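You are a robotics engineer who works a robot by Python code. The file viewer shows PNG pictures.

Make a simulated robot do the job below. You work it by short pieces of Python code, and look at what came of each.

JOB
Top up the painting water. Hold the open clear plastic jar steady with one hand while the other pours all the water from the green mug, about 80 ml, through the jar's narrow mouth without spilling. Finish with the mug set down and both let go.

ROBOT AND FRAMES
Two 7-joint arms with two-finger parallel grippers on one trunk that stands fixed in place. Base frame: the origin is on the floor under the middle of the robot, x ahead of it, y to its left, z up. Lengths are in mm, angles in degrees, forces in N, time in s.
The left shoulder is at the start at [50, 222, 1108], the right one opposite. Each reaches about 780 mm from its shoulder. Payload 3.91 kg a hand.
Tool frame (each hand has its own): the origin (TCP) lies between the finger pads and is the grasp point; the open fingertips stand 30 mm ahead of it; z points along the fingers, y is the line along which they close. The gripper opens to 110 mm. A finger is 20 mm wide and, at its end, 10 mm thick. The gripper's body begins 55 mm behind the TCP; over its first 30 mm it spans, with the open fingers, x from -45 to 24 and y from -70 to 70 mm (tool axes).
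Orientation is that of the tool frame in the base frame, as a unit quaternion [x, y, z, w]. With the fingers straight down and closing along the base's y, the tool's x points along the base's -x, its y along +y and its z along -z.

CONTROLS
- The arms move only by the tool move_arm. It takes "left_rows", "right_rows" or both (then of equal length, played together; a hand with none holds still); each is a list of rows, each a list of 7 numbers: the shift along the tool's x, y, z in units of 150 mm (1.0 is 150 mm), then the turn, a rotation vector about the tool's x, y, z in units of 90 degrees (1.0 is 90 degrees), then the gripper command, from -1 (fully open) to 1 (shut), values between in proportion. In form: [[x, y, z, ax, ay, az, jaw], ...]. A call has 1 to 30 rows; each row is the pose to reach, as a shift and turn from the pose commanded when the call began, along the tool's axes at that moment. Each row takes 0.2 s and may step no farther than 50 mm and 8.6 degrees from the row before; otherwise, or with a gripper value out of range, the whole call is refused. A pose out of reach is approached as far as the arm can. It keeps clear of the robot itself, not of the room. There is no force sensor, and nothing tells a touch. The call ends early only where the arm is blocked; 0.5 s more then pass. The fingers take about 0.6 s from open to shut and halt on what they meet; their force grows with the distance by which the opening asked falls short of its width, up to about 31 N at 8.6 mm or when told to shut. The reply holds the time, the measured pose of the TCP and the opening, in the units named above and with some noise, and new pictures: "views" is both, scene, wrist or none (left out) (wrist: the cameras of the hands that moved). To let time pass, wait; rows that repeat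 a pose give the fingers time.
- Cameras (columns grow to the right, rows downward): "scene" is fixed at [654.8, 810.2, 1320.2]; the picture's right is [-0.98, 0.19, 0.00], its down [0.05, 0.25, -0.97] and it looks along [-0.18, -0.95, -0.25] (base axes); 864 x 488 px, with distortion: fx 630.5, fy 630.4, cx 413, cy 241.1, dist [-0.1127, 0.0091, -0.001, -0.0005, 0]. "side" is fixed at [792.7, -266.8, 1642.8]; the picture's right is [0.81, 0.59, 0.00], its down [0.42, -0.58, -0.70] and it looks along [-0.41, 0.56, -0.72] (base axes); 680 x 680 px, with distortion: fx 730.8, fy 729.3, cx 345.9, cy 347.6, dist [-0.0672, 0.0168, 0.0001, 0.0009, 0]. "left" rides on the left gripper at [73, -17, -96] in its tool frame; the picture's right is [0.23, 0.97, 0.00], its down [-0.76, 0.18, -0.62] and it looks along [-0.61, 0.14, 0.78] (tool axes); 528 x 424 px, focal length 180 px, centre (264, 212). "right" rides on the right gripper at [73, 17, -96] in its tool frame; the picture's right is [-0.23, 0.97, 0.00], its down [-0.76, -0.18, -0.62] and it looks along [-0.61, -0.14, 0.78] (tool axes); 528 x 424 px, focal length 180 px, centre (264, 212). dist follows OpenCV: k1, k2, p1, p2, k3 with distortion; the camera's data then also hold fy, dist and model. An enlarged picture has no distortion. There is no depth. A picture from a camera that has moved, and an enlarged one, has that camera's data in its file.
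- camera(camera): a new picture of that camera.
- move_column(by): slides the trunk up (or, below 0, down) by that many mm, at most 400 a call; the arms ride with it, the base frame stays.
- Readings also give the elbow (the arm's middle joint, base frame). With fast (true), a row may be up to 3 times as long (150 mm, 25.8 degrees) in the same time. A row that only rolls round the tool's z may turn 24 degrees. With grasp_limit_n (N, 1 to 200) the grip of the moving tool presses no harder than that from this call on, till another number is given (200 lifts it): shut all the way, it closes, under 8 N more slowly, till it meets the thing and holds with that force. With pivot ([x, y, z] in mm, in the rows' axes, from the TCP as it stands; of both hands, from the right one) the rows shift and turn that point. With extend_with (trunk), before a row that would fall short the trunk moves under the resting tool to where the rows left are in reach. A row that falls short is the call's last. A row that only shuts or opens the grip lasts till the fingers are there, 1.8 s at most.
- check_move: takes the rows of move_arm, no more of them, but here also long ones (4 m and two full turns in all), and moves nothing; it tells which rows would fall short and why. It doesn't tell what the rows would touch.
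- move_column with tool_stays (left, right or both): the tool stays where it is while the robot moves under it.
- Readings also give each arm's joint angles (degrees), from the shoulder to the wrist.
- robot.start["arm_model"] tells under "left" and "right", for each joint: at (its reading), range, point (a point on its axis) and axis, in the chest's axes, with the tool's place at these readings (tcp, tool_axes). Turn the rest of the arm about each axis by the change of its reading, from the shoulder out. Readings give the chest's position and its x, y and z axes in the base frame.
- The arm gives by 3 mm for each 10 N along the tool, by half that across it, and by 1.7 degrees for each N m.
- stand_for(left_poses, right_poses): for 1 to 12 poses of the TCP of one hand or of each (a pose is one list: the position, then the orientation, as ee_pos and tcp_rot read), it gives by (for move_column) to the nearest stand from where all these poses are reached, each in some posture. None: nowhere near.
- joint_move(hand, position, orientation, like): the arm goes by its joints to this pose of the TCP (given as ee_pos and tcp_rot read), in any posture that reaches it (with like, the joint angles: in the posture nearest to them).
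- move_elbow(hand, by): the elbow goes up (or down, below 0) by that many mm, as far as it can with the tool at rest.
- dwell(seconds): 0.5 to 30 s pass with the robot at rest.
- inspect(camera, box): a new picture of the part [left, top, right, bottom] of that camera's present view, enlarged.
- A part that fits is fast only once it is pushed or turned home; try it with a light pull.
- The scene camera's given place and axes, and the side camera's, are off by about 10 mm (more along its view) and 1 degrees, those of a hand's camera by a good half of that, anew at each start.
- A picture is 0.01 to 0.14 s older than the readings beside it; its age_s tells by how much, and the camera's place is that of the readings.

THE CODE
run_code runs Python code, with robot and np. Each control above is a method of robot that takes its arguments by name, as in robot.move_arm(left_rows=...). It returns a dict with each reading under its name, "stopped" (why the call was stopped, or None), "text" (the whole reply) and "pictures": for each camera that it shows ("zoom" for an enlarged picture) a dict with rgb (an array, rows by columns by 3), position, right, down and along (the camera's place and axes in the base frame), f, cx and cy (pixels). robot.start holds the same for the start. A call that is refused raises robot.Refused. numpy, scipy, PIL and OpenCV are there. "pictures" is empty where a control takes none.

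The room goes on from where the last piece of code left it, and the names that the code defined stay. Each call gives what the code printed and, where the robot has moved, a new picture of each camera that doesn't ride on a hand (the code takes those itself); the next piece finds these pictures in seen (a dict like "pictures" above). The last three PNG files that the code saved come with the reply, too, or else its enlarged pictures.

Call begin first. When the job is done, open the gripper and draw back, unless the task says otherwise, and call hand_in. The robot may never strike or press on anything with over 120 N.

Request:
begin()

```text
The code runs in /workdir/runs/start0.
time: 0.0
left_ee_pos: [408.7, 338.3, 1261.8]
left_tcp_rot: [0.0, 1.0, 0.0, -0.001]
left_grip_width: 110.2
left_joint angles: [-21.1, 142.8, 40.4, 66.9, 134.3, -112.1, 14.9]
left_elbow: [152.7, 395.2, 1329.9]
right_ee_pos: [400.5, -56.0, 1273.2]
right_tcp_rot: [0.001, 1.0, 0.0, 0.0]
right_grip_width: 110.0
right_joint angles: [138.5, 11.4, -95.8, 60.9, -48.2, 115.2, -123.2]
right_elbow: [247.0, -258.7, 1326.5]
trunk travel left (down, up): [-350.0, 132.0]
chest position: [1.0, 0.7, 1107.3]
chest axes: [[1.0, -0.0002, 0.0], [0.0002, 1.0, 0.0], [0.0, 0.0, 1.0]]
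at 0 s; pictures: scene, side
```

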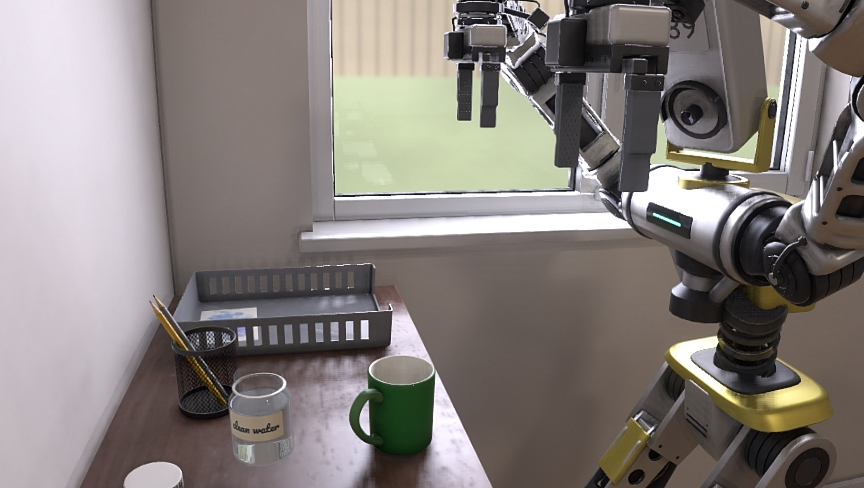

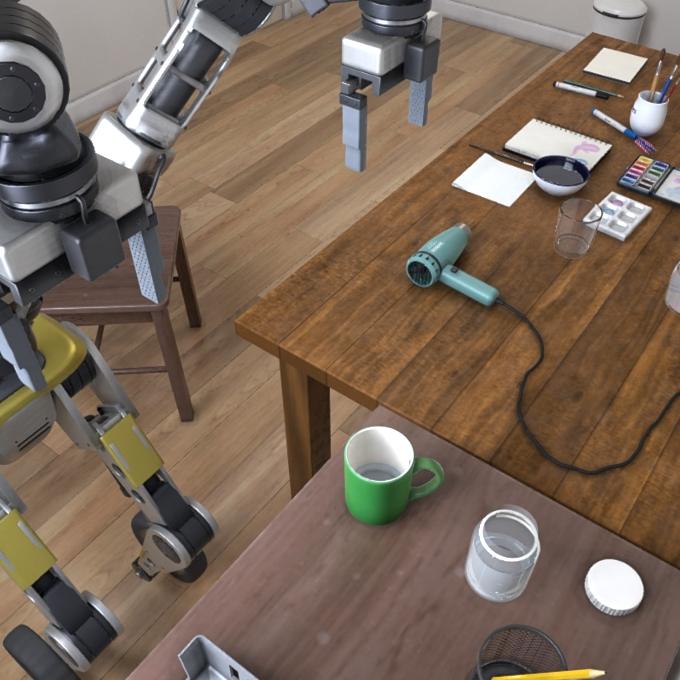

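```python
import json
print({k:(v if k!='pictures' else list(v.keys())) for k,v in robot.start.items() if k!='text'})
for k,p in robot.start['pictures'].items():
    print(k,{a:(b if a!='rgb' else b.shape) for a,b in p.items()})
r=robot.inspect(camera='scene',box=[200,330,460,488])
z1=r['pictures']['zoom']
r=robot.inspect(camera='side',box=[320,400,600,680])
z2=r['pictures']['zoom']
for p in (z1,z2): print({a:(b if a!='rgb' else b.shape) for a,b in p.items()})
```

```text
{'stopped': None, 'time': 0.0, 'left_ee_pos': [408.7, 338.3, 1261.8], 'left_tcp_rot': [0.0, 1.0, 0.0, -0.001], 'left_grip_width': 110.2, 'left_joint angles': [-21.1, 142.8, 40.4, 66.9, 134.3, -112.1, 14.9], 'left_elbow': [152.7, 395.2, 1329.9], 'right_ee_pos': [400.5, -56.0, 1273.2], 'right_tcp_rot': [0.001, 1.0, 0.0, 0.0], 'right_grip_width': 110.0, 'right_joint angles': [138.5, 11.4, -95.8, 60.9, -48.2, 115.2, -123.2], 'right_elbow': [247.0, -258.7, 1326.5], 'trunk travel left (down, up)': [-350.0, 132.0], 'chest position': [1.0, 0.7, 1107.3], 'chest axes': [[1.0, -0.0002, 0.0], [0.0002, 1.0, 0.0], [0.0, 0.0, 1.0]], 'pictures': ['scene', 'right', 'left', 'side'], 'arm_model': {'left': {'at': [-21.09, 142.78, 40.44, 66.95, 134.33, -112.06, 14.91], 'range': [[-66.0, 170.0], [-23.0, 147.0], [-147.0, 147.0], [2.0, 144.0], [-164.0, 164.0], [-115.0, 115.0], [-172.0, 172.0]], 'point': [[50.0, 157.8, 0.0], [50.0, 222.2, 0.0], [75.6, 276.2, 66.3], [152.3, 391.9, 223.0], [233.5, 385.1, 270.5], [408.8, 338.4, 344.1], [408.9, 338.4, 289.1]], 'axis': [[0.0, -1.0, 0.0], [0.933, 0.0, -0.3599], [-0.2866, -0.6048, -0.743], [0.4395, 0.6061, -0.6629], [-0.8956, 0.2384, -0.3757], [-0.2573, -0.9663, 0.0], [-0.0002, 0.0, 1.0]], 'slides': [False, False, False, False, False, False, False], 'tcp': [408.9, 338.4, 154.1], 'tool_axes':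 [[-1.0, 0.0, -0.0002], [0.0, 1.0, 0.0], [0.0002, 0.0, -1.0]]}, 'right': {'at': [138.47, 11.36, -95.81, 60.91, -48.24, 115.16, -123.15], 'range': [[-66.0, 170.0], [-23.0, 147.0], [-147.0, 147.0], [2.0, 144.0], [-164.0, 164.0], [-115.0, 115.0], [-172.0, 172.0]], 'point': [[50.0, -157.8, 0.0], [50.0, -222.2, 0.0], [108.0, -239.8, 65.5], [247.5, -261.3, 220.0], [302.6, -204.5, 271.4], [399.7, -56.3, 354.9], [399.7, -56.3, 299.9]], 'axis': [[0.0, -1.0, 0.0], [0.7486, 0.0, -0.663], [0.65, -0.1969, 0.734], [-0.7316, 0.0993, 0.6745], [0.4957, 0.7567, 0.4263], [-0.8364, 0.5482, -0.0004], [0.001, 0.0008, -1.0]], 'slides': [False, False, False, False, False, False, False], 'tcp': [399.9, -56.2, 164.9], 'tool_axes': [[-1.0, 0.0016, -0.001], [0.0016, 1.0, 0.0008], [0.001, 0.0008, -1.0]]}}}
scene {'position': array([ 654.8,  810.2, 1320.2]), 'right': array([-0.9825,  0.1864,  0.    ]), 'down': array([ 0.047 ,  0.2479, -0.9676]), 'along': array([-0.1804, -0.9507, -0.2523]), 'f': 630.5, 'cx': 413.0, 'cy': 241.1, 'fy': 630.4, 'dist': array([-0.1127,  0.0091, -0.001 , -0.0005,  0.    ]), 'model': 'radial', 'age_s': 0.115, 'rgb': (488, 864, 3)}
right {'position': array([ 324.3,  -39.8, 1368.5]), 'right': array([2.292e-01, 9.733e-01, 7.000e-04]), 'down': array([ 0.7599, -0.1795,  0.6248]), 'along': array([ 0.6082, -0.1427, -0.7808]), 'f': 180.1, 'cx': 264.0, 'cy': 212.0, 'age_s': 0.047, 'rgb': (424, 528, 3)}
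left {'position': array([ 335.3,  320.4, 1358.7]), 'right': array([-2.261e-01,  9.741e-01, -5.000e-04]), 'down': array([0.7611, 0.1771, 0.6239]), 'along': array([ 0.6079,  0.1408, -0.7815]), 'f': 180.1, 'cx': 264.0, 'cy': 212.0, 'age_s': 0.016, 'rgb': (424, 528, 3)}
side {'position': array([ 792.7, -266.8, 1642.8]), 'right': array([0.8068, 0.5908, 0.    ]), 'down': array([ 0.4228, -0.5775, -0.6984]), 'along': array([-0.4126,  0.5635, -0.7157]), 'f': 730.8, 'cx': 345.9, 'cy': 347.6, 'fy': 729.3, 'dist': array([-0.0672,  0.0168,  0.0001,  0.0009,  0.    ]), 'model': 'radial', 'age_s': 0.062, 'rgb': (680, 680, 3)}
{'position': array([ 654.8,  810.2, 1320.2]), 'right': array([-0.9825,  0.1864,  0.    ]), 'down': array([ 0.047 ,  0.2479, -0.9676]), 'along': array([-0.1804, -0.9507, -0.2523]), 'f': 1846.9, 'cx': 683.7, 'cy': -261.5, 'age_s': 0.115, 'rgb': (486, 864, 3)}
{'position': array([ 792.7, -266.8, 1642.8]), 'right': array([0.8068, 0.5908, 0.    ]), 'down': array([ 0.4228, -0.5775, -0.6984]), 'along': array([-0.4126,  0.5635, -0.7157]), 'f': 1728.6, 'cx': 64.6, 'cy': -124.3, 'age_s': 0.062, 'rgb': (680, 680, 3)}
at 0 s; pictures: 002_zoom.png, 003_zoom.png
```

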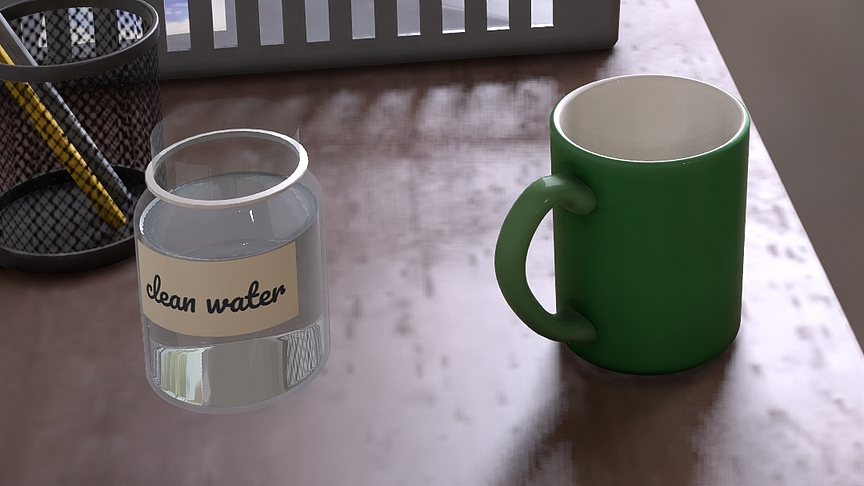

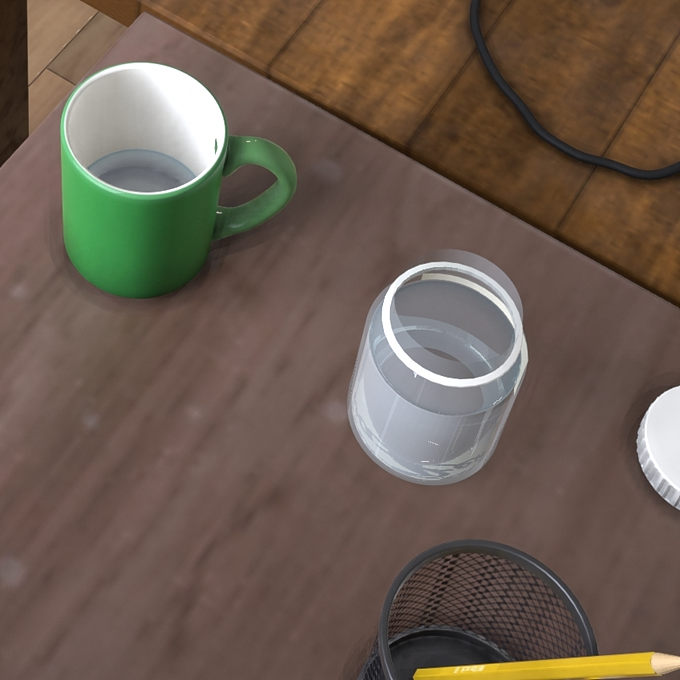

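```python
from PIL import Image
import cv2
def save(p,name,scale=1):
    im=Image.fromarray(np.asarray(p['rgb']).astype(np.uint8))
    if scale!=1: im=im.resize((int(im.width*scale),int(im.height*scale)),Image.LANCZOS)
    im.save(name)
L0=robot.camera(camera='left')['pictures']['left']
R0=robot.camera(camera='right')['pictures']['right']
save(L0,'l.png',2);save(R0,'r.png',2)
z3=robot.inspect(camera='scene',box=[190,355,334,475])['pictures']['zoom']
save(z3,'z.png')
print({a:(b if a!='rgb' else b.shape) for a,b in z3.items()})
```

```text
{'position': array([ 654.8,  810.2, 1320.2]), 'right': array([-0.9825,  0.1864,  0.    ]), 'down': array([ 0.047 ,  0.2479, -0.9676]), 'along': array([-0.1804, -0.9507, -0.2523]), 'f': 2413.0, 'cx': 1024.2, 'cy': -438.6, 'age_s': 0.115, 'rgb': (486, 864, 3)}
at 0 s; pictures: l.png, r.png, z.png
```

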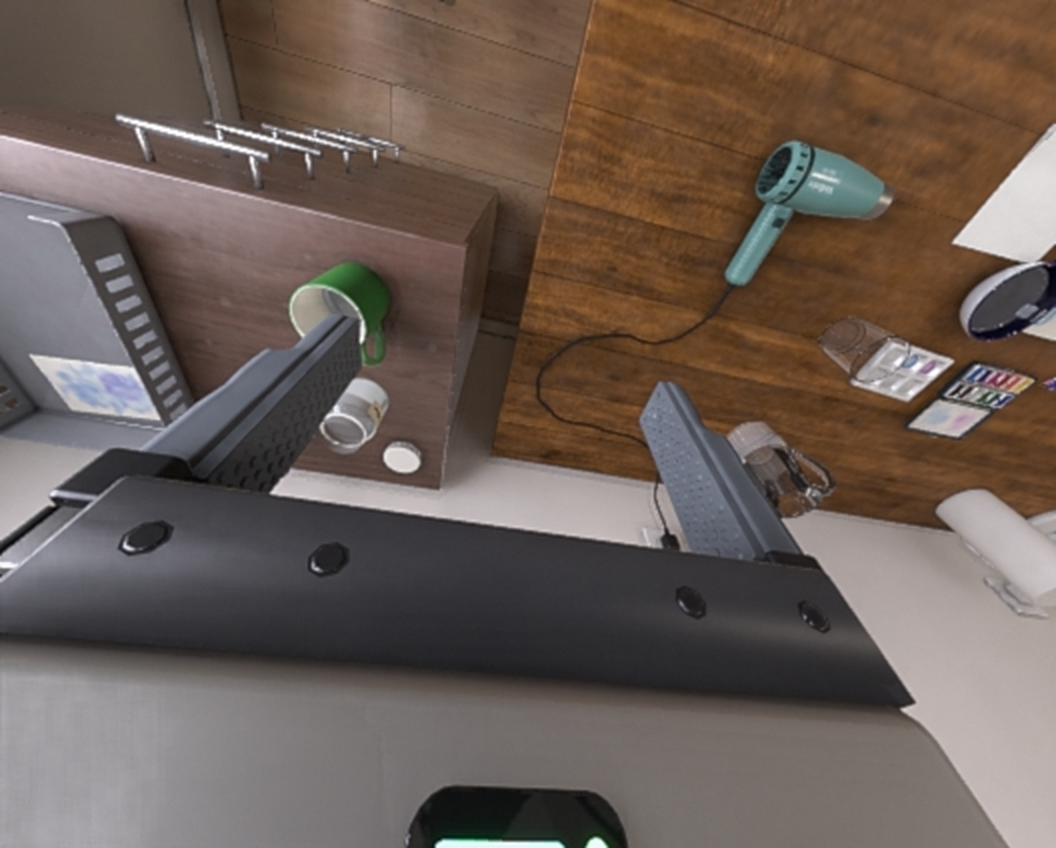

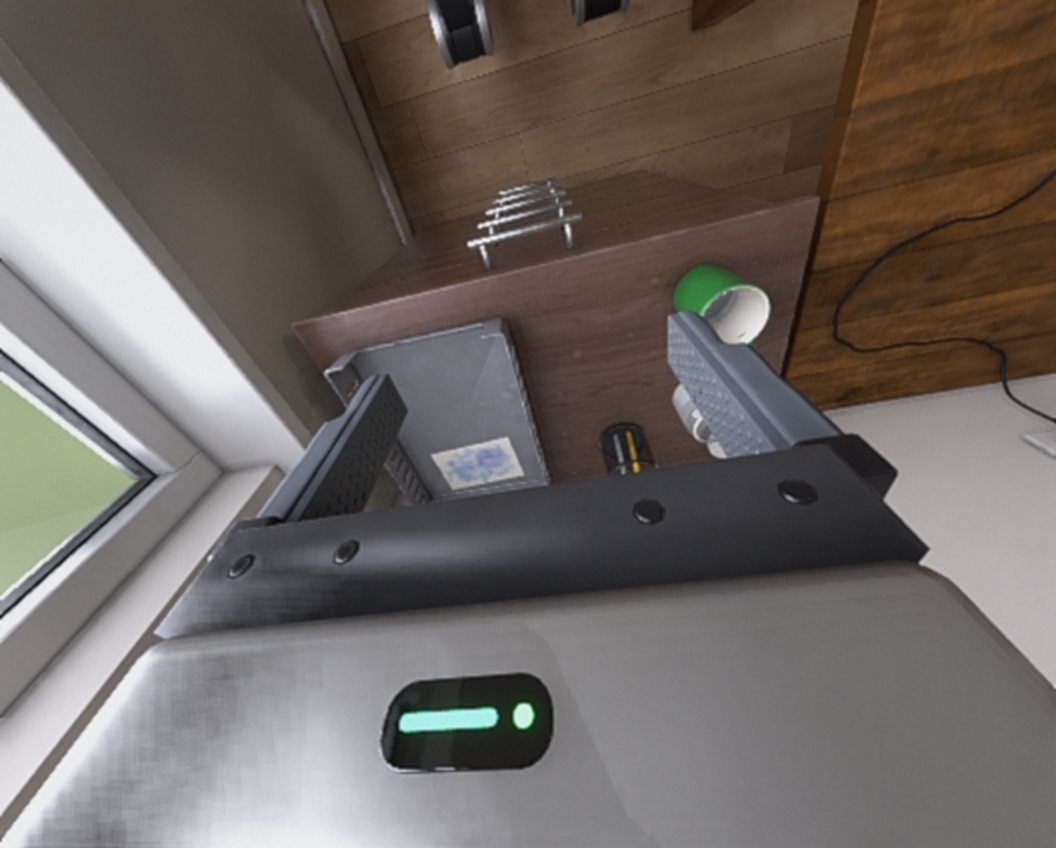

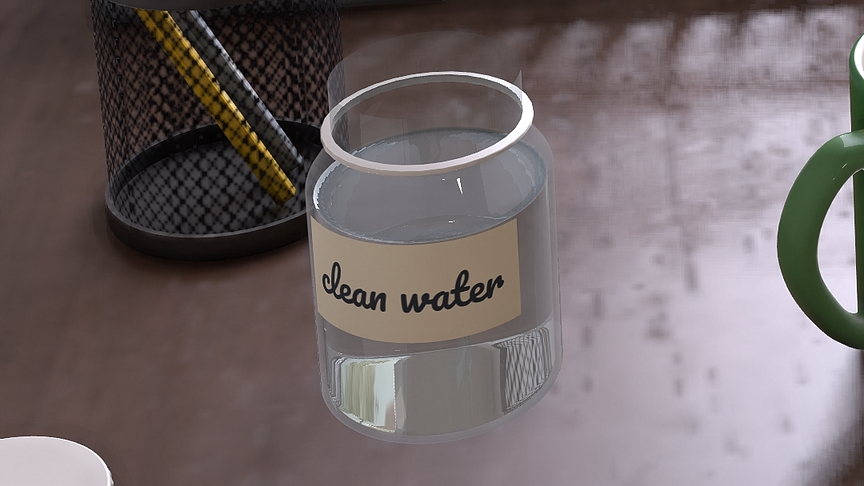

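```python
from scipy.spatial.transform import Rotation as Rot
from scipy.optimize import least_squares
np.set_printoptions(precision=2,suppress=True,linewidth=150)
def ray(p,u,v):
    if 'dist' in p:
        K=np.array([[p['f'],0,p['cx']],[0,p['fy'],p['cy']],[0,0,1]])
        x,y=cv2.undistortPoints(np.array([[[u,v]]],float),K,np.array(p['dist']))[0,0]
    else:
        x=(u-p['cx'])/p['f'];y=(v-p['cy'])/p['f']
    d=np.array(p['right'])*x+np.array(p['down'])*y+np.array(p['along'])
    return np.array(p['position'],float),d/np.linalg.norm(d)
def proj(p,P):
    P=np.atleast_2d(P)-np.array(p['position'])
    z=P@np.array(p['along']);x=P@np.array(p['right'])/z;y=P@np.array(p['down'])/z
    if 'dist' in p:
        k1,k2,p1,p2,k3=p['dist'];r2=x*x+y*y;k=1+k1*r2+k2*r2*r2+k3*r2**3
        x,y=x*k+2*p1*x*y+p2*(r2+2*x*x),y*k+p1*(r2+2*y*y)+2*p2*x*y
    return np.c_[p['cx']+p['f']*x,p['cy']+p.get('fy',p['f'])*y]
def tri(*obs):
    A=np.zeros((3,3));b=np.zeros(3);rs=[ray(*o) for o in obs]
    for o,d in rs:
        M=np.eye(3)-np.outer(d,d);A+=M;b+=M@o
    P=np.linalg.solve(A,b)
    return P,[round(float(np.linalg.norm(np.cross(P-o,d))),1) for o,d in rs]
def onz(p,u,v,z):
    o,d=ray(p,u,v);return o+d*(z-o[2])/d[2]
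print('mug rim',tri((z1,651,118),(z2,144,129.5)))
print('jar ring',tri((z1,227,167),(z2,453,324)))
S=robot.start['pictures']['scene'];D=robot.start['pictures']['side']
print('lid',tri((S,153,475),(D,614,585)))
print('pencil tip',tri((S,153,295),(D,604,672)))
print('mug w cam',tri((z1,651,118),(z2,144,129.5),(L0,326/2,316/2),(R0,735/2,314/2)))
print('corner',tri((D,380,404),(L0,466/2,246/2),(R0,818/2,196/2)))
print('corner2',tri((S,395,285),(R0,293/2,325/2)))
print('cup rim',tri((S,204,339),(D,521,668)))
```

```text
mug rim (array([540.88, 139.68, 985.27]), [0.1, 0.1])
jar ring (array([705.03, 137.76, 979.15]), [2.4, 2.4])
lid (array([819.25, 194.51, 908.27]), [5.4, 5.4])
pencil tip (array([ 835.81,   25.56, 1057.45]), [3.6, 3.6])
mug w cam (array([534.94, 143.44, 981.91]), [7.8, 4.3, 2.9, 9.4])
corner (array([453.81, 271.53, 883.17]), [1.5, 1.1, 0.8])
corner2 (array([ 454.71, -400.98,  903.  ]), [8.7, 8.7])
cup rim (array([778.98,  18.82, 991.29]), [3.9, 3.9])
at 0 s; pictures: none, as the robot has not moved
```

```python
def circ(c,r,n=180):
    t=np.linspace(0,2*np.pi,n,endpoint=False)
    return np.c_[c[0]+r*np.cos(t),c[1]+r*np.sin(t),np.full(n,c[2])]
def draw(p,curves,name,scale=1):
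    im=np.ascontiguousarray(np.asarray(p['rgb']).astype(np.uint8))
    if scale!=1: im=cv2.resize(im,None,fx=scale,fy=scale,interpolation=cv2.INTER_CUBIC)
    for c in curves:
        for u,v in (proj(p,c)+0.5)*scale-0.5:
            if abs(u)<5000 and abs(v)<5000: cv2.circle(im,(int(round(u)),int(round(v))),1,(255,0,0),-1)
    Image.fromarray(im).save(name)
def dcirc(p,pts,c,r):
    q=proj(p,circ(c,r,1440));return [np.min(np.linalg.norm(q-np.array(x),axis=1)) for x in pts]
print('handle tip',tri((z1,496,255),(z2,296,180)))
print('handle top root',tri((z1,573,192),(z2,228,152)))
cs=[circ((540.9,139.7,985.3),40,60),circ((540.9,139.7,890),39,60),circ((705,137.8,979),31.5,60),circ((705,137.8,992),28.5,60),circ((705,137.8,890),37,60)]
draw(z1,cs,'a.png');draw(z2,cs,'b.png')
AM=robot.start['arm_model']
def fk(h,q,chest=np.array([1.0,0.7,1107.3]),allp=False):
    m=AM[h];R=np.eye(3);t=np.zeros(3);pts=[]
    for i in range(7):
        ax=np.array(m['axis'][i]);ax=ax/np.linalg.norm(ax);p=np.array(m['point'][i])
        pts.append(R@p+t+chest)
        Ri=Rot.from_rotvec(ax*np.radians(q[i]-m['at'][i])).as_matrix()
        t=R@(p-Ri@p)+t;R=R@Ri
    P=R@np.array(m['tcp'])+t+chest;Rt=R@np.array(m['tool_axes']).T
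    return (P,Rt,np.array(pts)) if allp else (P,Rt)
for h in('left','right'):
    P,R,pts=fk(h,AM[h]['at'],allp=True);print(P,pts,np.linalg.norm(pts[3]-pts[1]),np.linalg.norm(pts[5]-pts[3]))
    print(fk(h,[0]*7,allp=True))
```

```text
handle tip (array([605.53, 177.71, 953.37]), [2.0, 2.0])
handle top root (array([574.75, 162.64, 968.44]), [1.1, 1.1])
[ 409.9  339.1 1261.4] [[  51.   158.5 1107.3]
 [  51.   222.9 1107.3]
 [  76.6  276.9 1173.6]
 [ 153.3  392.6 1330.3]
 [ 234.5  385.8 1377.8]
 [ 409.8  339.1 1451.4]
 [ 409.9  339.1 1396.4]] 298.3159063811382 288.65153732485135
(array([ 51.06, 222.86, 331.69]), array([[-1.,  0., -0.],
       [ 0.,  1., -0.],
       [ 0., -0., -1.]]), array([[  51.  ,  158.5 , 1107.3 ],
       [  51.  ,  222.9 , 1107.3 ],
       [  51.02,  222.89, 1018.04],
       [  70.96,  222.95,  809.65],
       [  51.  ,  222.88,  717.47],
       [  51.02,  222.84,  521.69],
       [  51.1 ,  222.86,  466.69]]))
[ 400.9  -55.5 1272.2] [[  51.  -157.1 1107.3]
 [  51.  -221.5 1107.3]
 [ 109.  -239.1 1172.8]
 [ 248.5 -260.6 1327.3]
 [ 303.6 -203.8 1378.7]
 [ 400.7  -55.6 1462.2]
 [ 400.7  -55.6 1407.2]] 298.2198182549242 288.7695447930754
(array([  51.17, -221.51,  331.68]), array([[-1., -0.,  0.],
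       [-0.,  1.,  0.],
       [-0.,  0., -1.]]), array([[  51.  , -157.1 , 1107.3 ],
       [  51.  , -221.5 , 1107.3 ],
       [  51.01, -221.52, 1018.06],
       [  71.03, -221.52,  809.75],
       [  50.97, -221.52,  717.54],
       [  51.  , -221.49,  521.68],
       [  51.07, -221.51,  466.68]]))
at 0 s; pictures: a.png, b.png
```

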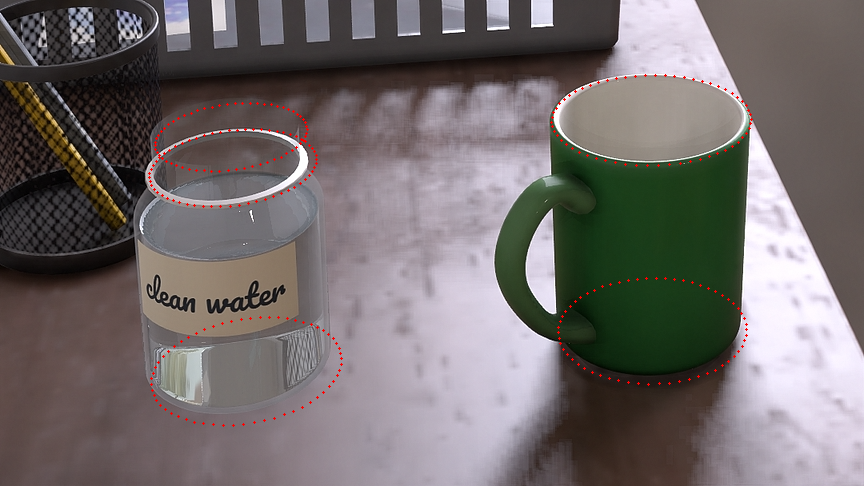

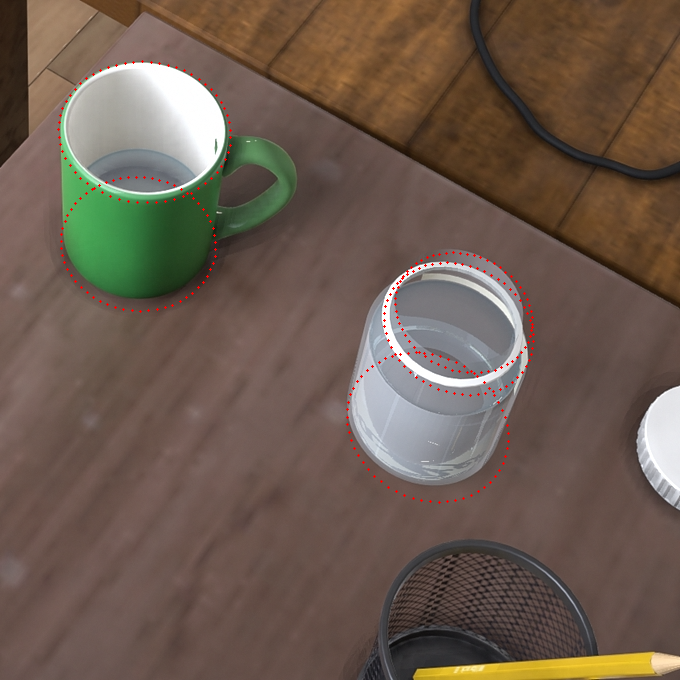

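```python
def toolR(th,pitch,roll=0):
    th=np.radians(th);p=np.radians(pitch)
    z=np.array([np.cos(th)*np.cos(p),np.sin(th)*np.cos(p),-np.sin(p)])
    x=np.array([np.cos(th)*np.sin(p),np.sin(th)*np.sin(p),np.cos(p)])
    R=np.c_[x,np.cross(z,x),z]
    return R@Rot.from_euler('z',roll,degrees=True).as_matrix()
def quat(R): return Rot.from_matrix(R).as_quat().tolist()
def ik(h,P,R,q0,chest=np.array([1.0,0.7,1107.3]),w=0.02,elbow=None):
    rg=np.array(AM[h]['range']);q0=np.clip(np.array(q0,float),rg[:,0]+1.1,rg[:,1]-1.1)
    def f(q):
        p,r,pts=fk(h,q,chest,True)
        e=[p-P,Rot.from_matrix(r@R.T).as_rotvec()*300,(q-q0)*w]
        if elbow is not None: e.append((pts[3]-elbow)*0.02)
        return np.concatenate(e)
    s=least_squares(f,q0,bounds=(rg[:,0]+1,rg[:,1]-1))
    return s.x,np.linalg.norm(s.fun[:6]),fk(h,s.x,chest,True)[2][3]
rng=np.random.default_rng(0)
def sols(h,P,R,n=25,chest=np.array([1.0,0.7,1107.3])):
    rg=np.array(AM[h]['range']);out=[]
    for i in range(n):
        q,e,el=ik(h,P,R,rng.uniform(rg[:,0],rg[:,1]),chest,w=0.001)
        if e<1: out.append((q,el))
    out.sort(key=lambda a:(a[0][5]>0,a[1][2]))
    return out
mug=np.array([539,141,890.]);jar=np.array([705,138,890.])
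print('left at mug')
for q,el in sols('left',mug+[0,0,50],toolR(-20,10)): print(q.round(0),el.round(0))
print('left at pour end')
for q,el in sols('left',jar+[17,50,150],toolR(-20,10,105)): print(q.round(0),el.round(0))
print('right at jar')
for q,el in sols('right',jar+[-5,-5,50],toolR(48,10)): print(q.round(0),el.round(0))
```

```text
left at mug
[ 10.   6.  -8. 117.  20. -47. 171.] [123. 252. 819.]
[ 11. -22.  11. 117.  24. -58. 137.] [124. 115. 839.]
[  23.   37.  -35.  117.    3.  -39. -139.] [162. 394. 889.]
[  37.   48.  -54.  117.   -7.  -40. -115.] [188. 433. 947.]
[ 72.  54. -97. 117. -19. -45. -81.] [ 233.  452. 1047.]
[  12.   15.  -13.  117. -163.   44.    3.] [130. 293. 828.]
[  12.   15.  -13.  117. -163.   44.    3.] [130. 293. 828.]
[  11.  -21.   10.  117. -156.   57.  -41.] [123. 122. 836.]
[  11.  -22.   11.  117. -156.   58.  -43.] [124. 115. 839.]
[ 66.  54. -89. 117. 163.  44.  94.] [ 225.  452. 1029.]
[ 103.   44. -134.  117.  156.   54.  127.] [ 272.  420. 1143.]
left at pour end
[ 51.   2.   3.  72.  31. -48.  48.] [294. 234. 934.]
[ 61.  29. -42.  72.  43. -30.  86.] [290. 357. 990.]
[ 71.  36. -64.  72.  40. -22. 105.] [ 292.  383. 1035.]
[ 75.  37. -71.  72.  38. -20. 113.] [ 293.  388. 1049.]
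[ 83.  39. -86.  72.  29. -16. 132.] [ 295.  393. 1081.]
[  94.   38. -104.   72.    9.  -13.  165.] [ 297.  391. 1119.]
[  96.   38. -107.   72.    5.  -13.  171.] [ 298.  389. 1126.]
[115. -18. 146.  72. -29. -50. -48.] [ 318.  142. 1212.]
[  52.   14.  -15.   72. -142.   41. -118.] [291. 291. 944.]
[  54.   19.  -22.   72. -140.   38. -111.] [290. 313. 954.]
[  67.   34.  -56.   72. -138.   24.  -82.] [ 291.  376. 1019.]
[  82.   38.  -82.   72. -148.   17.  -52.] [ 294.  393. 1074.]
[  90.   38.  -97.   72. -163.   14.  -28.] [ 296.  393. 1106.]
[  90.   38.  -97.   72. -163.   14.  -28.] [ 296.  393. 1106.]
[ 105.   34. -124.   72.  159.   14.   29.] [ 301.  375. 1163.]
[111. -22. 137.  72. 154.  53. 138.] [ 318.  124. 1195.]
[115. -18. 146.  72. 151.  50. 132.] [ 318.  143. 1212.]
[115. -18. 146.  72. 151.  50. 132.] [ 318.  143. 1212.]
right at jar
[ 64. -19. -16.  23.  77. -26. 107.] [ 311. -119. 1002.]
[ 64. -22.  -1.  23.  64. -28. 105.] [ 307. -110. 1003.]
[ 64. -22.  -1.  23.  64. -28. 105.] [ 307. -110. 1003.]
[ 64. -22.  -1.  23.  64. -28. 105.] [ 307. -110. 1003.]
[ 64. -22.  -1.  23.  64. -28. 105.] [ 307. -110. 1003.]
[ 64. -22.  -1.  23.  64. -28. 105.] [ 307. -110. 1003.]
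[ 65. -16. -32.  23.  92. -22. 108.] [ 315. -129. 1005.]
[ 71. -11. -70.  23. 142. -15.  97.] [ 326. -145. 1022.]
[ 73. -11. -77.  23. 155. -14.  91.] [ 328. -146. 1027.]
[ 73. -11. -79.  23. 159. -14.  89.] [ 329. -147. 1029.]
[  85.  -15. -139.   23. -103.  -20.   53.] [ 333. -134. 1066.]
[ 65. -17. -24.  23. -95.  24. -72.] [ 313. -124. 1004.]
[ 65. -17. -29.  23. -91.  23. -72.] [ 314. -127. 1004.]
[ 66. -15. -40.  23. -79.  21. -73.] [ 318. -133. 1008.]
[ 69. -12. -58.  23. -56.  17. -77.] [ 323. -141. 1016.]
[ 71. -11. -69.  23. -38.  15. -83.] [ 326. -145. 1022.]
[  77.  -11.  -98.   23.   13.   14. -106.] [ 332. -147. 1041.]
at 0 s; pictures: none, as the robot has not moved
```

```python
ch=np.array([1.0,0.7,1107.3])
def sweep(h,P,R,q0,ch,j=1,vals=(0,15,30,45)):
    out=[]
    for v in vals:
        def f(q):
            p,r=fk(h,q,ch);return np.r_[p-P,Rot.from_matrix(r@R.T).as_rotvec()*300,q[j]-v]
        s=least_squares(f,np.array(q0,float));q0=s.x
        print('   ',s.x.round(0),fk(h,s.x,ch,True)[2][3].round(0),round(np.linalg.norm(s.fun),1))
for pitch in (12,):
  for th in (-20,0,15):
    print('mug',th,pitch);sweep('left',mug+[0,0,50],toolR(th,pitch),[12,15,-13,117,-163,44,3],ch)
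  for th in (-10,-25):
    for roll in(0,105):
      print('pour',th,pitch,roll);sweep('left',jar+[17,60,150],toolR(th,pitch,roll),[54,19,-22,72,-140,38,-6-roll],ch,vals=(0,15,30,37))
for th in (40,45,50,55):
  for dz in (0,-80):
    print('jar',th,dz);sweep('right',jar+[-5,-5,50],toolR(th,12),[65,-16,-32,23,92,-22,108],ch+[0,0,dz],j=2,vals=(-20,-50))
```

```text
mug -20 12
    [  11.   -0.   -4.  117. -159.   52.  -16.] [125. 222. 818.] 0.0
    [  13.   15.  -14.  117. -163.   47.    4.] [135. 295. 830.] 0.0
    [  19.   30.  -26.  117. -170.   43.   26.] [153. 364. 865.] 0.0
    [  33.   45.  -47.  117. -180.   41.   55.] [183. 423. 929.] 0.0
mug 0 12
    [  11.    0.  -17.  117. -199.   53.   19.] [126. 217. 819.] 0.0
    [  17.   15.  -28.  117. -201.   59.   38.] [153. 291. 835.] 0.0
    [  29.   30.  -45.  117. -199.   65.   58.] [192. 360. 883.] 0.0
    [  67.   43.  -90.  118. -191.   74.   93.] [ 263.  413. 1018.] 1.7
mug 15 12
    [  15.    0.  -26.  113. -222.   65.   40.] [148. 214. 825.] 0.0
    [  25.   15.  -40.  113. -215.   76.   55.] [189. 288. 851.] 0.0
    [  47.   30.  -66.  113. -202.   89.   77.] [251. 356. 931.] 0.0
    [  67.   34.  -90.  113. -190.   93.   95.] [ 289.  374. 1009.] 11.0
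pour -10 12 0
    [  50.   -0.    1.   75. -166.   48.  -13.] [292. 223. 931.] 0.0
    [  52.   15.  -19.   75. -160.   44.    8.] [291. 294. 945.] 0.0
    [  63.   30.  -48.   75. -157.   37.   35.] [293. 359. 999.] 0.0
    [  79.   37.  -77.   75. -159.   31.   61.] [ 297.  386. 1064.] 0.0
pour -10 12 105
    [  50.   -0.    1.   75. -166.   48. -118.] [292. 223. 931.] 0.0
    [  52.   15.  -19.   75. -160.   44.  -97.] [291. 294. 945.] 0.0
    [  63.   30.  -48.   75. -157.   37.  -70.] [293. 359. 999.] 0.0
    [  79.   37.  -77.   75. -159.   31.  -44.] [ 297.  386. 1064.] 0.0
pour -25 12 0
    [  54.    0.   11.   69. -145.   56.  -38.] [302. 227. 947.] 0.0
    [  54.   15.  -12.   69. -132.   46.  -23.] [295. 296. 952.] 0.0
    [  62.   30.  -40.   69. -120.   32.   -7.] [291. 361. 995.] 0.0
    [  72.   37.  -63.   69. -114.   21.    5.] [ 290.  388. 1040.] 0.0
pour -25 12 105
    [  54.    0.   11.   69. -145.   56. -143.] [302. 227. 947.] 0.0
    [  54.   15.  -12.   69. -132.   46. -128.] [295. 296. 952.] 0.0
    [  62.   30.  -40.   69. -120.   32. -112.] [291. 361. 995.] 0.0
    [  72.   37.  -63.   69. -114.   21. -100.] [ 290.  388. 1040.] 0.0
jar 40 0
    [ 59. -19. -20.  33.  47. -20. 140.] [ 299. -116.  981.] 0.0
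    [ 64. -12. -50.  33.  59. -13. 160.] [ 316. -144.  995.] 0.0
jar 40 -80
    [ 63. -19. -20.  42.  32. -31. 158.] [ 308. -118.  917.] 0.0
    [ 70.  -9. -50.  42.  45. -23. 179.] [ 329. -158.  940.] 0.0
jar 45 0
    [ 62. -19. -20.  28.  64. -23. 123.] [ 307. -120.  993.] 0.0
    [ 67. -12. -50.  28.  90. -16. 129.] [ 320. -143. 1005.] 0.0
jar 45 -80
    [ 65. -18. -20.  39.  46. -32. 146.] [ 314. -124.  926.] 0.0
    [ 71.  -9. -50.  39.  65. -23. 160.] [ 332. -160.  947.] 0.0
jar 50 0
    [ 67. -18. -20.  18.  82. -27. 106.] [ 317. -121. 1017.] 0.0
    [ 70. -14. -50.  18. 114. -22. 104.] [ 323. -132. 1023.] 0.0
jar 50 -80
    [ 68. -17. -20.  33.  59. -34. 134.] [ 321. -129.  940.] 0.0
    [ 74.  -9. -50.  33.  85. -25. 139.] [ 334. -158.  957.] 0.0
jar 55 0
    [ 73. -19. -20.   8.  95. -33.  93.] [ 324. -119. 1043.] 5.5
    [ 74. -17. -50.   8. 127. -31.  91.] [ 324. -119. 1043.] 5.5
jar 55 -80
    [ 73. -17. -20.  24.  73. -37. 120.] [ 327. -130.  962.] 0.0
    [ 77. -11. -50.  24. 104. -30. 121.] [ 335. -148.  974.] 0.0
at 0 s; pictures: none, as the robot has not moved
```

```python
g1=robot.inspect(camera='scene',box=[420,0,760,200])['pictures']['zoom']
g2=robot.inspect(camera='side',box=[290,0,490,200])['pictures']['zoom']
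g3=robot.inspect(camera='side',box=[0,60,340,400])['pictures']['zoom']
def boxpts(lo,hi,step=4):
    lo=np.array(lo,float);hi=np.array(hi,float);P=[]
    for a in range(3):
        b,c=[i for i in range(3) if i!=a]
        for vb in(lo[b],hi[b]):
            for vc in(lo[c],hi[c]):
                for t in np.arange(lo[a],hi[a]+.1,step):
                    p=np.zeros(3);p[a]=t;p[b]=vb;p[c]=vc;P.append(p)
    return np.array(P)
def pose(r,h): return np.array(r[h+'_ee_pos']),Rot.from_quat(r[h+'_tcp_rot']).as_matrix()
cs=[]
for h,s in(('left',-1),('right',1)):
    P,R=pose(robot.start,h)
    for lo,hi in(((-45,-70,-85),(24,70,-55)),((-10,55,-55),(10,65,30)),((-10,-65,-55),(10,-55,30)),((71,s*17-2,-98),(75,s*17+2,-94))):
        cs.append(boxpts(lo,hi)@R.T+P)
draw(g1,cs,'a.png',1.3);draw(g2,cs,'b.png',1.3);draw(g3,cs,'c.png',1.3)
```

```text
at 0 s; pictures: a.png, b.png, c.png
```

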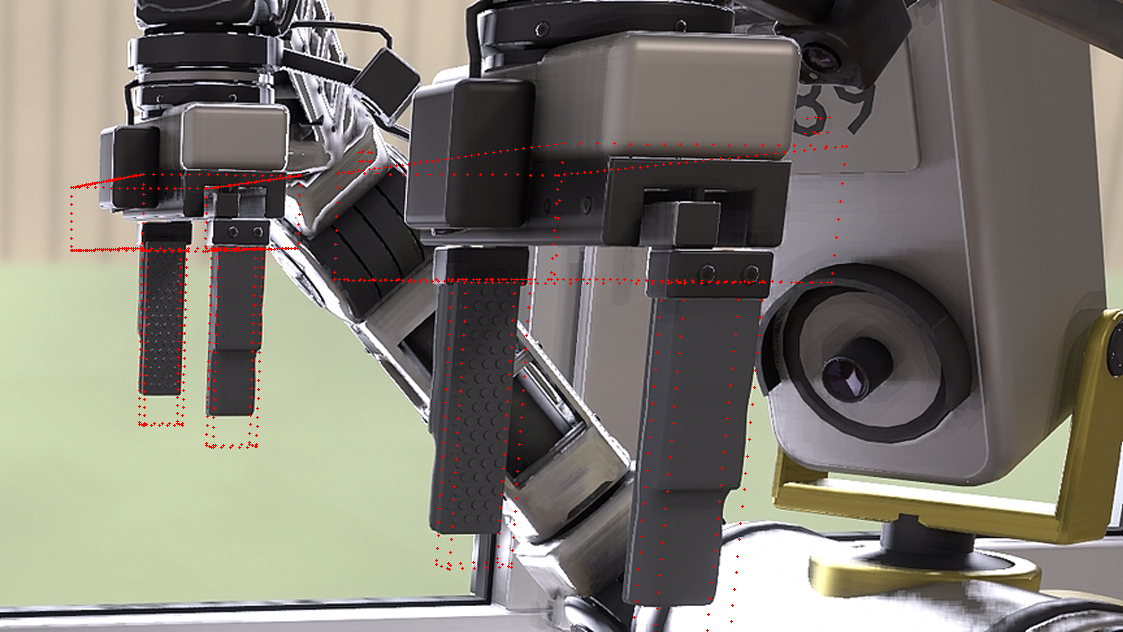

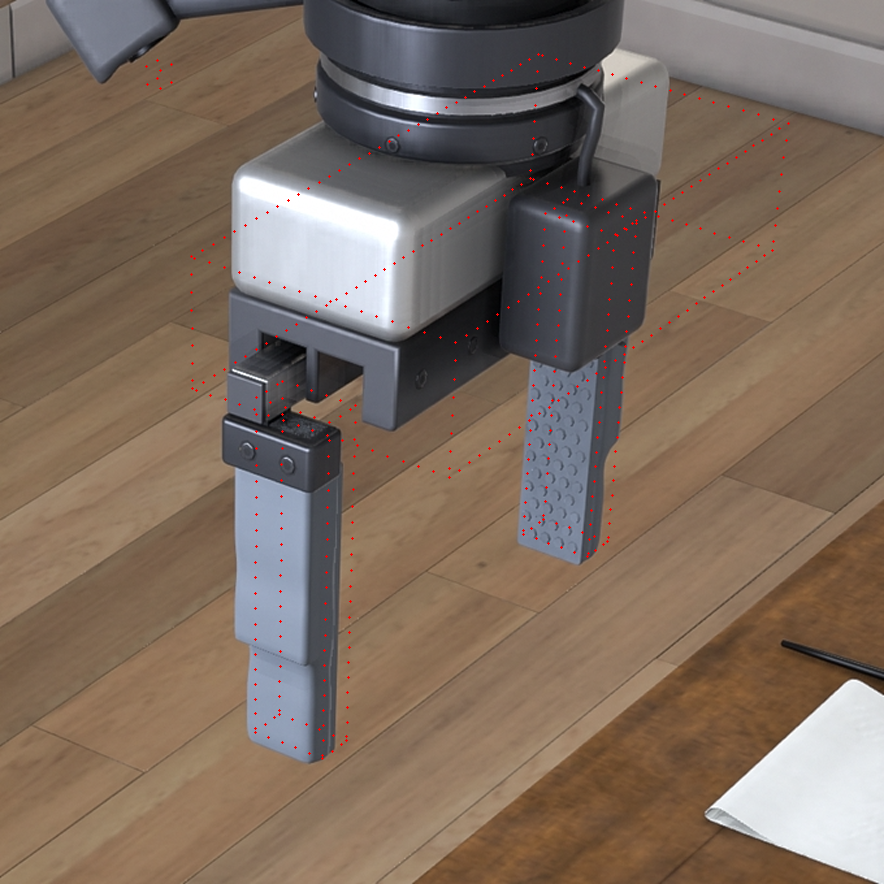

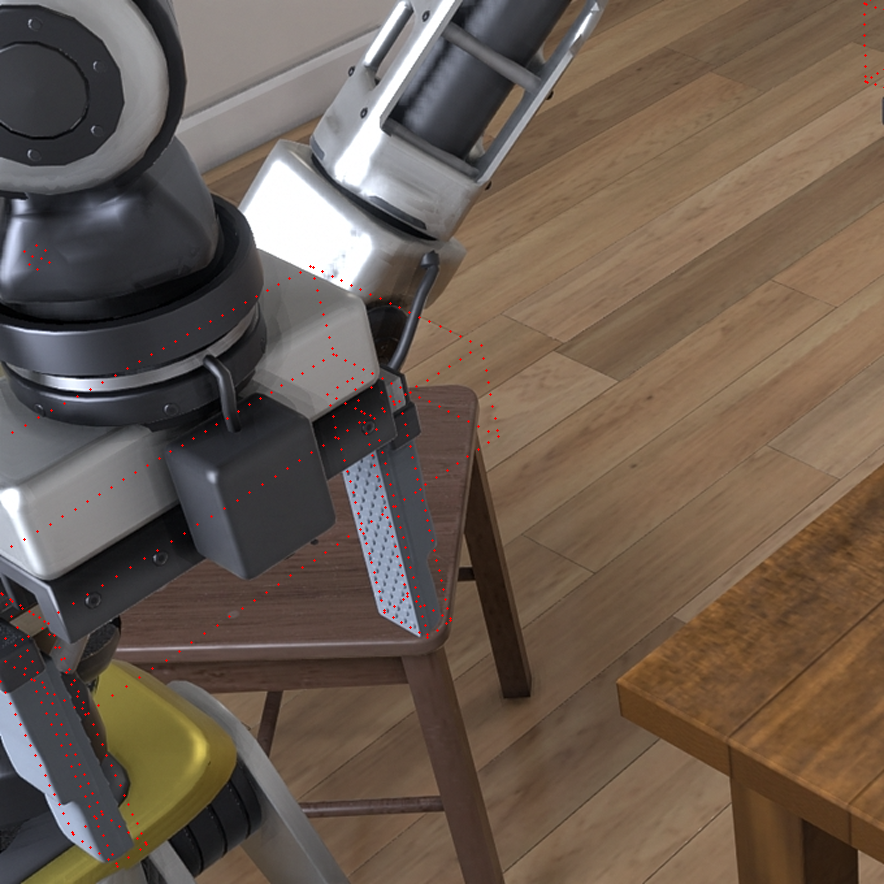

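```python
print('tray corner',tri((S,391,308),(D,196,637),(R0,502/2,320/2)))
print('handle end',tri((L0,268/2,158/2),(R0,581/2,217/2)))
def boxsurf(lo,hi,step=6):
    g=[np.linspace(lo[i],hi[i],max(2,int((hi[i]-lo[i])/step)+1)) for i in range(3)]
    G=np.array(np.meshgrid(*g,indexing='ij')).reshape(3,-1).T
    m=np.any(np.isclose(G,lo)|np.isclose(G,hi),axis=1);return G[m]
def cylsurf(r,z0,z1,step=6):
    n=int(2*np.pi*r/step);return np.vstack([circ((0,0,z),r,n) for z in np.linspace(z0,z1,max(2,int(abs(z1-z0)/step)+1))])
def handpts(h,w):
    s=-1 if h=='left' else 1
    return np.vstack([boxsurf((-24,-70,-107),(24,70,-55)),boxsurf((-45,-19,-100),(-24,19,-58)),
      boxsurf((-11,w/2,-55),(11,w/2+14,5)),boxsurf((-11,-w/2-14,-55),(11,-w/2,5)),
      boxsurf((-10,w/2,5),(10,w/2+10,30),4),boxsurf((-10,-w/2-10,5),(10,-w/2,30),4),
      cylsurf(38,-140,-107),cylsurf(48,-235,-140,10),boxsurf((62,s*19-20,-128),(100,s*19+20,-90)),boxsurf((36,s*12-10,-135),(65,s*12+10,-112))])
from scipy.spatial import cKDTree
ZT=880;MH=92;MR=39.5
jar=np.array([703,138,ZT]);mug=np.array([539,141,ZT]);JH=102
jarpts=np.vstack([cylsurf(37,0,76,3),cylsurf(32,76,90,3),cylsurf(28.5,90,JH,2)])
mugpts=cylsurf(MR,-MH,0,3)
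def Rz(a): return Rot.from_euler('z',a,degrees=True).as_matrix()
def mugpose(lip,az,tilt,beta):
    # mug frame: origin rim centre, x = the hand's heading when upright; lip at -90+beta in it
    R0_=Rz(az-(-90+beta));k=np.array([-np.sin(np.radians(az)),np.cos(np.radians(az)),0])
    R=Rot.from_rotvec(k*np.radians(tilt)).as_matrix()@R0_
    l=MR*np.array([np.cos(np.radians(-90+beta)),np.sin(np.radians(-90+beta)),0])
    return lip-R@l,R
PL=15
gP=np.array([-8,0,-MH+46.]);gR=toolR(0,PL,180)
HL=handpts('left',79);HR=handpts('right',74)
for thR in (42,48):
  RR=toolR(thR,10);PR=jar+[0,0,48]-8*np.array([np.cos(np.radians(thR)),np.sin(np.radians(thR)),0])
  tR=cKDTree(HR@RR.T+PR);tJ=cKDTree(jarpts+jar)
  for az,beta in((-110,0),(-110,20),(-100,20),(-120,20),(-100,35),(-120,0)):
    print('thR',thR,'az',az,'beta',beta);q=[55,20,-25,72,30,-40,0]
    p=np.array([np.cos(np.radians(az)),np.sin(np.radians(az)),0])
    for tilt,back,up in((0,60,40),(45,25,35),(65,10,15),(90,10,9),(110,10,9)):
        Pm,Rm=mugpose(jar+[0,0,JH+up]-p*back,az,tilt,beta)
        P=Pm+Rm@gP;R=Rm@gR;H=HL@R.T+P;M=mugpts@Rm.T+Pm
        q,e,el=ik('left',P,R,q,elbow=np.array([290,330,970]))
        print('  ',tilt,'hand-hand %.0f hand-jar %.0f mug-hand %.0f mug-jar %.0f low %.0f'%(tR.query(H)[0].min(),tJ.query(H)[0].min(),tR.query(M)[0].min(),tJ.query(M)[0].min(),H[:,2].min()-ZT),q.round(0),round(e,1))
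```

```text
tray corner (array([ 502.9 , -119.05,  953.66]), [15.3, 6.4, 18.8])
handle end (array([427.16,  11.46, 804.88]), [1.4, 1.4])
thR 42 az -110 beta 0
   0 hand-hand 35 hand-jar 12 mug-hand 25 mug-jar 23 low 23 [ 53.  24. -26.  64.  53. -33. -16.] 0.0
   45 hand-hand 34 hand-jar 12 mug-hand 52 mug-jar 22 low 53 [ 53.  25. -33.  73.  22. -34. -24.] 0.0
   65 hand-hand 17 hand-jar 4 mug-hand 49 mug-jar 6 low 66 [ 53.  26. -39.  76.   6. -32. -26.] 0.0
   90 hand-hand 22 hand-jar 15 mug-hand 59 mug-jar 9 low 80 [ 54.  27. -43.  78.  -9. -31. -34.] 0.0
   110 hand-hand 29 hand-jar 21 mug-hand 59 mug-jar 15 low 81 [ 55.  27. -47.  79. -20. -30. -42.] 0.0
thR 42 az -110 beta 20
   0 hand-hand 33 hand-jar 10 mug-hand 25 mug-jar 23 low 23 [ 60.  18. -11.  42.  80. -54. -63.] 0.0
   45 hand-hand 42 hand-jar 15 mug-hand 52 mug-jar 22 low 83 [ 60.  22. -23.  63.  50. -52. -62.] 0.0
   65 hand-hand 36 hand-jar 11 mug-hand 49 mug-jar 6 low 78 [ 59.  22. -29.  71.  34. -51. -62.] 0.0
   90 hand-hand 43 hand-jar 21 mug-hand 59 mug-jar 9 low 96 [ 59.  22. -36.  76.  17. -52. -66.] 0.0
   110 hand-hand 44 hand-jar 26 mug-hand 59 mug-jar 15 low 107 [ 60.  22. -42.  79.   3. -53. -70.] 0.0
thR 42 az -100 beta 20
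   0 hand-hand 30 hand-jar 10 mug-hand 17 mug-jar 23 low 23 [ 51.  24. -17.  62.  69. -43. -39.] 0.0
   45 hand-hand 39 hand-jar 15 mug-hand 47 mug-jar 22 low 83 [ 56.  24. -26.  73.  35. -53. -41.] 0.0
   65 hand-hand 34 hand-jar 11 mug-hand 46 mug-jar 6 low 78 [ 58.  23. -34.  77.  20. -56. -44.] 0.0
   90 hand-hand 32 hand-jar 21 mug-hand 58 mug-jar 9 low 96 [ 60.  21. -41.  79.   6. -61. -52.] 0.0
   110 hand-hand 34 hand-jar 26 mug-hand 54 mug-jar 15 low 107 [ 62.  20. -47.  79.  -6. -63. -59.] 0.0
thR 42 az -120 beta 20
   0 hand-hand 36 hand-jar 10 mug-hand 32 mug-jar 23 low 23 [ 78.  14.   7.   8.  71. -63. -87.] 13.8
   45 hand-hand 46 hand-jar 15 mug-hand 58 mug-jar 22 low 83 [ 66.  17. -17.  48.  61. -55. -85.] 0.0
   65 hand-hand 39 hand-jar 11 mug-hand 53 mug-jar 6 low 78 [ 62.  20. -26.  61.  50. -50. -83.] 0.0
   90 hand-hand 50 hand-jar 21 mug-hand 60 mug-jar 9 low 96 [ 60.  22. -32.  71.  32. -47. -85.] 0.0
   110 hand-hand 53 hand-jar 26 mug-hand 59 mug-jar 15 low 107 [ 58.  22. -37.  77.  17. -44. -86.] 0.0
thR 42 az -100 beta 35
   0 hand-hand 27 hand-jar 14 mug-hand 17 mug-jar 23 low 23 [ 60.  19.  -7.  43.  81. -61. -66.] 0.0
   45 hand-hand 36 hand-jar 16 mug-hand 47 mug-jar 22 low 84 [ 64.  21. -22.  61.  47. -66. -60.] 0.0
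   65 hand-hand 32 hand-jar 12 mug-hand 46 mug-jar 6 low 80 [ 65.  19. -30.  67.  32. -69. -60.] 0.0
   90 hand-hand 46 hand-jar 24 mug-hand 58 mug-jar 9 low 96 [ 67.  17. -38.  70.  15. -74. -64.] 0.0
   110 hand-hand 34 hand-jar 30 mug-hand 54 mug-jar 15 low 112 [ 69.  14. -46.  71.   2. -77. -69.] 0.0
thR 42 az -120 beta 0
   0 hand-hand 38 hand-jar 12 mug-hand 32 mug-jar 23 low 23 [ 59.  19. -20.  48.  74. -40. -47.] 0.0
   45 hand-hand 37 hand-jar 12 mug-hand 58 mug-jar 22 low 53 [ 56.  23. -29.  64.  50. -30. -56.] 0.0
   65 hand-hand 24 hand-jar 4 mug-hand 53 mug-jar 6 low 66 [ 54.  25. -34.  69.  35. -25. -58.] 0.0
   90 hand-hand 24 hand-jar 15 mug-hand 60 mug-jar 9 low 80 [ 53.  25. -37.  73.  18. -20. -64.] 0.0
   110 hand-hand 31 hand-jar 21 mug-hand 59 mug-jar 15 low 81 [ 53.  26. -39.  75.   4. -16. -68.] 0.0
thR 48 az -110 beta 0
   0 hand-hand 37 hand-jar 12 mug-hand 30 mug-jar 23 low 23 [ 53.  24. -26.  64.  53. -33. -16.] 0.0
   45 hand-hand 35 hand-jar 12 mug-hand 56 mug-jar 22 low 53 [ 53.  25. -33.  73.  22. -34. -24.] 0.0
   65 hand-hand 23 hand-jar 4 mug-hand 51 mug-jar 6 low 66 [ 53.  26. -39.  76.   6. -32. -26.] 0.0
   90 hand-hand 23 hand-jar 15 mug-hand 59 mug-jar 9 low 80 [ 54.  27. -43.  78.  -9. -31. -34.] 0.0
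   110 hand-hand 30 hand-jar 21 mug-hand 59 mug-jar 15 low 81 [ 55.  27. -47.  79. -20. -30. -42.] 0.0
thR 48 az -110 beta 20
   0 hand-hand 35 hand-jar 10 mug-hand 29 mug-jar 23 low 23 [ 60.  18. -11.  42.  80. -54. -63.] 0.0
   45 hand-hand 44 hand-jar 15 mug-hand 56 mug-jar 22 low 83 [ 60.  22. -23.  63.  50. -52. -62.] 0.0
   65 hand-hand 38 hand-jar 11 mug-hand 51 mug-jar 6 low 78 [ 59.  22. -29.  71.  34. -51. -62.] 0.0
   90 hand-hand 49 hand-jar 21 mug-hand 59 mug-jar 9 low 96 [ 59.  22. -36.  76.  17. -52. -66.] 0.0
   110 hand-hand 50 hand-jar 26 mug-hand 59 mug-jar 15 low 107 [ 60.  22. -42.  79.   3. -53. -70.] 0.0
thR 48 az -100 beta 20
   0 hand-hand 32 hand-jar 10 mug-hand 22 mug-jar 23 low 23 [ 51.  24. -17.  62.  69. -43. -39.] 0.0
   45 hand-hand 40 hand-jar 15 mug-hand 50 mug-jar 22 low 83 [ 56.  24. -26.  73.  35. -53. -41.] 0.0
   65 hand-hand 35 hand-jar 11 mug-hand 48 mug-jar 6 low 78 [ 58.  23. -34.  77.  20. -56. -44.] 0.0
   90 hand-hand 38 hand-jar 21 mug-hand 58 mug-jar 9 low 96 [ 60.  21. -41.  79.   6. -61. -52.] 0.0
   110 hand-hand 40 hand-jar 26 mug-hand 57 mug-jar 15 low 107 [ 62.  20. -47.  79.  -6. -63. -59.] 0.0
thR 48 az -120 beta 20
   0 hand-hand 38 hand-jar 10 mug-hand 36 mug-jar 23 low 23 [ 78.  14.   7.   8.  71. -63. -87.] 13.8
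   45 hand-hand 48 hand-jar 15 mug-hand 61 mug-jar 22 low 83 [ 66.  17. -17.  48.  61. -55. -85.] 0.0
   65 hand-hand 41 hand-jar 11 mug-hand 55 mug-jar 6 low 78 [ 62.  20. -26.  61.  50. -50. -83.] 0.0
   90 hand-hand 52 hand-jar 21 mug-hand 60 mug-jar 9 low 96 [ 60.  22. -32.  71.  32. -47. -85.] 0.0
   110 hand-hand 56 hand-jar 26 mug-hand 60 mug-jar 15 low 107 [ 58.  22. -37.  77.  17. -44. -86.] 0.0
thR 48 az -100 beta 35
   0 hand-hand 28 hand-jar 14 mug-hand 22 mug-jar 23 low 23 [ 60.  19.  -7.  43.  81. -61. -66.] 0.0
   45 hand-hand 38 hand-jar 16 mug-hand 50 mug-jar 22 low 84 [ 64.  21. -22.  61.  47. -66. -60.] 0.0
   65 hand-hand 34 hand-jar 12 mug-hand 48 mug-jar 6 low 80 [ 65.  19. -30.  67.  32. -69. -60.] 0.0
   90 hand-hand 47 hand-jar 24 mug-hand 58 mug-jar 9 low 96 [ 67.  17. -38.  70.  15. -74. -64.] 0.0
   110 hand-hand 40 hand-jar 30 mug-hand 57 mug-jar 15 low 112 [ 69.  14. -46.  71.   2. -77. -69.] 0.0
thR 48 az -120 beta 0
   0 hand-hand 39 hand-jar 12 mug-hand 36 mug-jar 23 low 23 [ 59.  19. -20.  48.  74. -40. -47.] 0.0
   45 hand-hand 37 hand-jar 12 mug-hand 61 mug-jar 22 low 53 [ 56.  23. -29.  64.  50. -30. -56.] 0.0
   65 hand-hand 25 hand-jar 4 mug-hand 55 mug-jar 6 low 66 [ 54.  25. -34.  69.  35. -25. -58.] 0.0
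   90 hand-hand 25 hand-jar 15 mug-hand 60 mug-jar 9 low 80 [ 53.  25. -37.  73.  18. -20. -64.] 0.0
   110 hand-hand 33 hand-jar 21 mug-hand 60 mug-jar 15 low 81 [ 53.  26. -39.  75.   4. -16. -68.] 0.0
at 0 s; pictures: none, as the robot has not moved
```

```python
Pt=np.array([540,280,1200.]);Rt=toolR(0,PL,180)
q,e,el=ik('left',Pt,Rt,[50,30,-30,110,0,-70,20],elbow=np.array([230,360,940]))
print(q.round(0),e,el)
r=robot.joint_move(hand='left',position=Pt.tolist(),orientation=quat(Rt),like=q.round(1).tolist())
print(r['text']);last=r
```

```text
[ 57.  29.  -8. 117.  25. -93.  19.] 0.033004894604864665 [282.41 364.44 983.17]
time: 2.6
left_ee_pos: [540.1, 279.6, 1200.5]
left_tcp_rot: [0.001, 0.793, -0.001, 0.609]
left_grip_width: 110.2
left_joint angles: [-15.3, 131.3, 25.8, 116.5, 46.6, -36.2, 90.7]
left_elbow: [119.5, 439.4, 1299.7]
right_ee_pos: [400.5, -55.8, 1273.1]
right_tcp_rot: [0.001, 1.0, 0.0, 0.0]
right_grip_width: 110.0
right_joint angles: [138.5, 11.4, -95.8, 61.0, -48.2, 115.1, -123.1]
right_elbow: [250.7, -261.1, 1327.6]
trunk travel left (down, up): [-350.0, 132.0]
chest position: [1.0, 0.8, 1107.4]
chest axes: [[1.0, 0.0, 0.0], [0.0, 1.0, -0.0001], [0.0, 0.0001, 1.0]]
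at 3 s; pictures: scene, side
```

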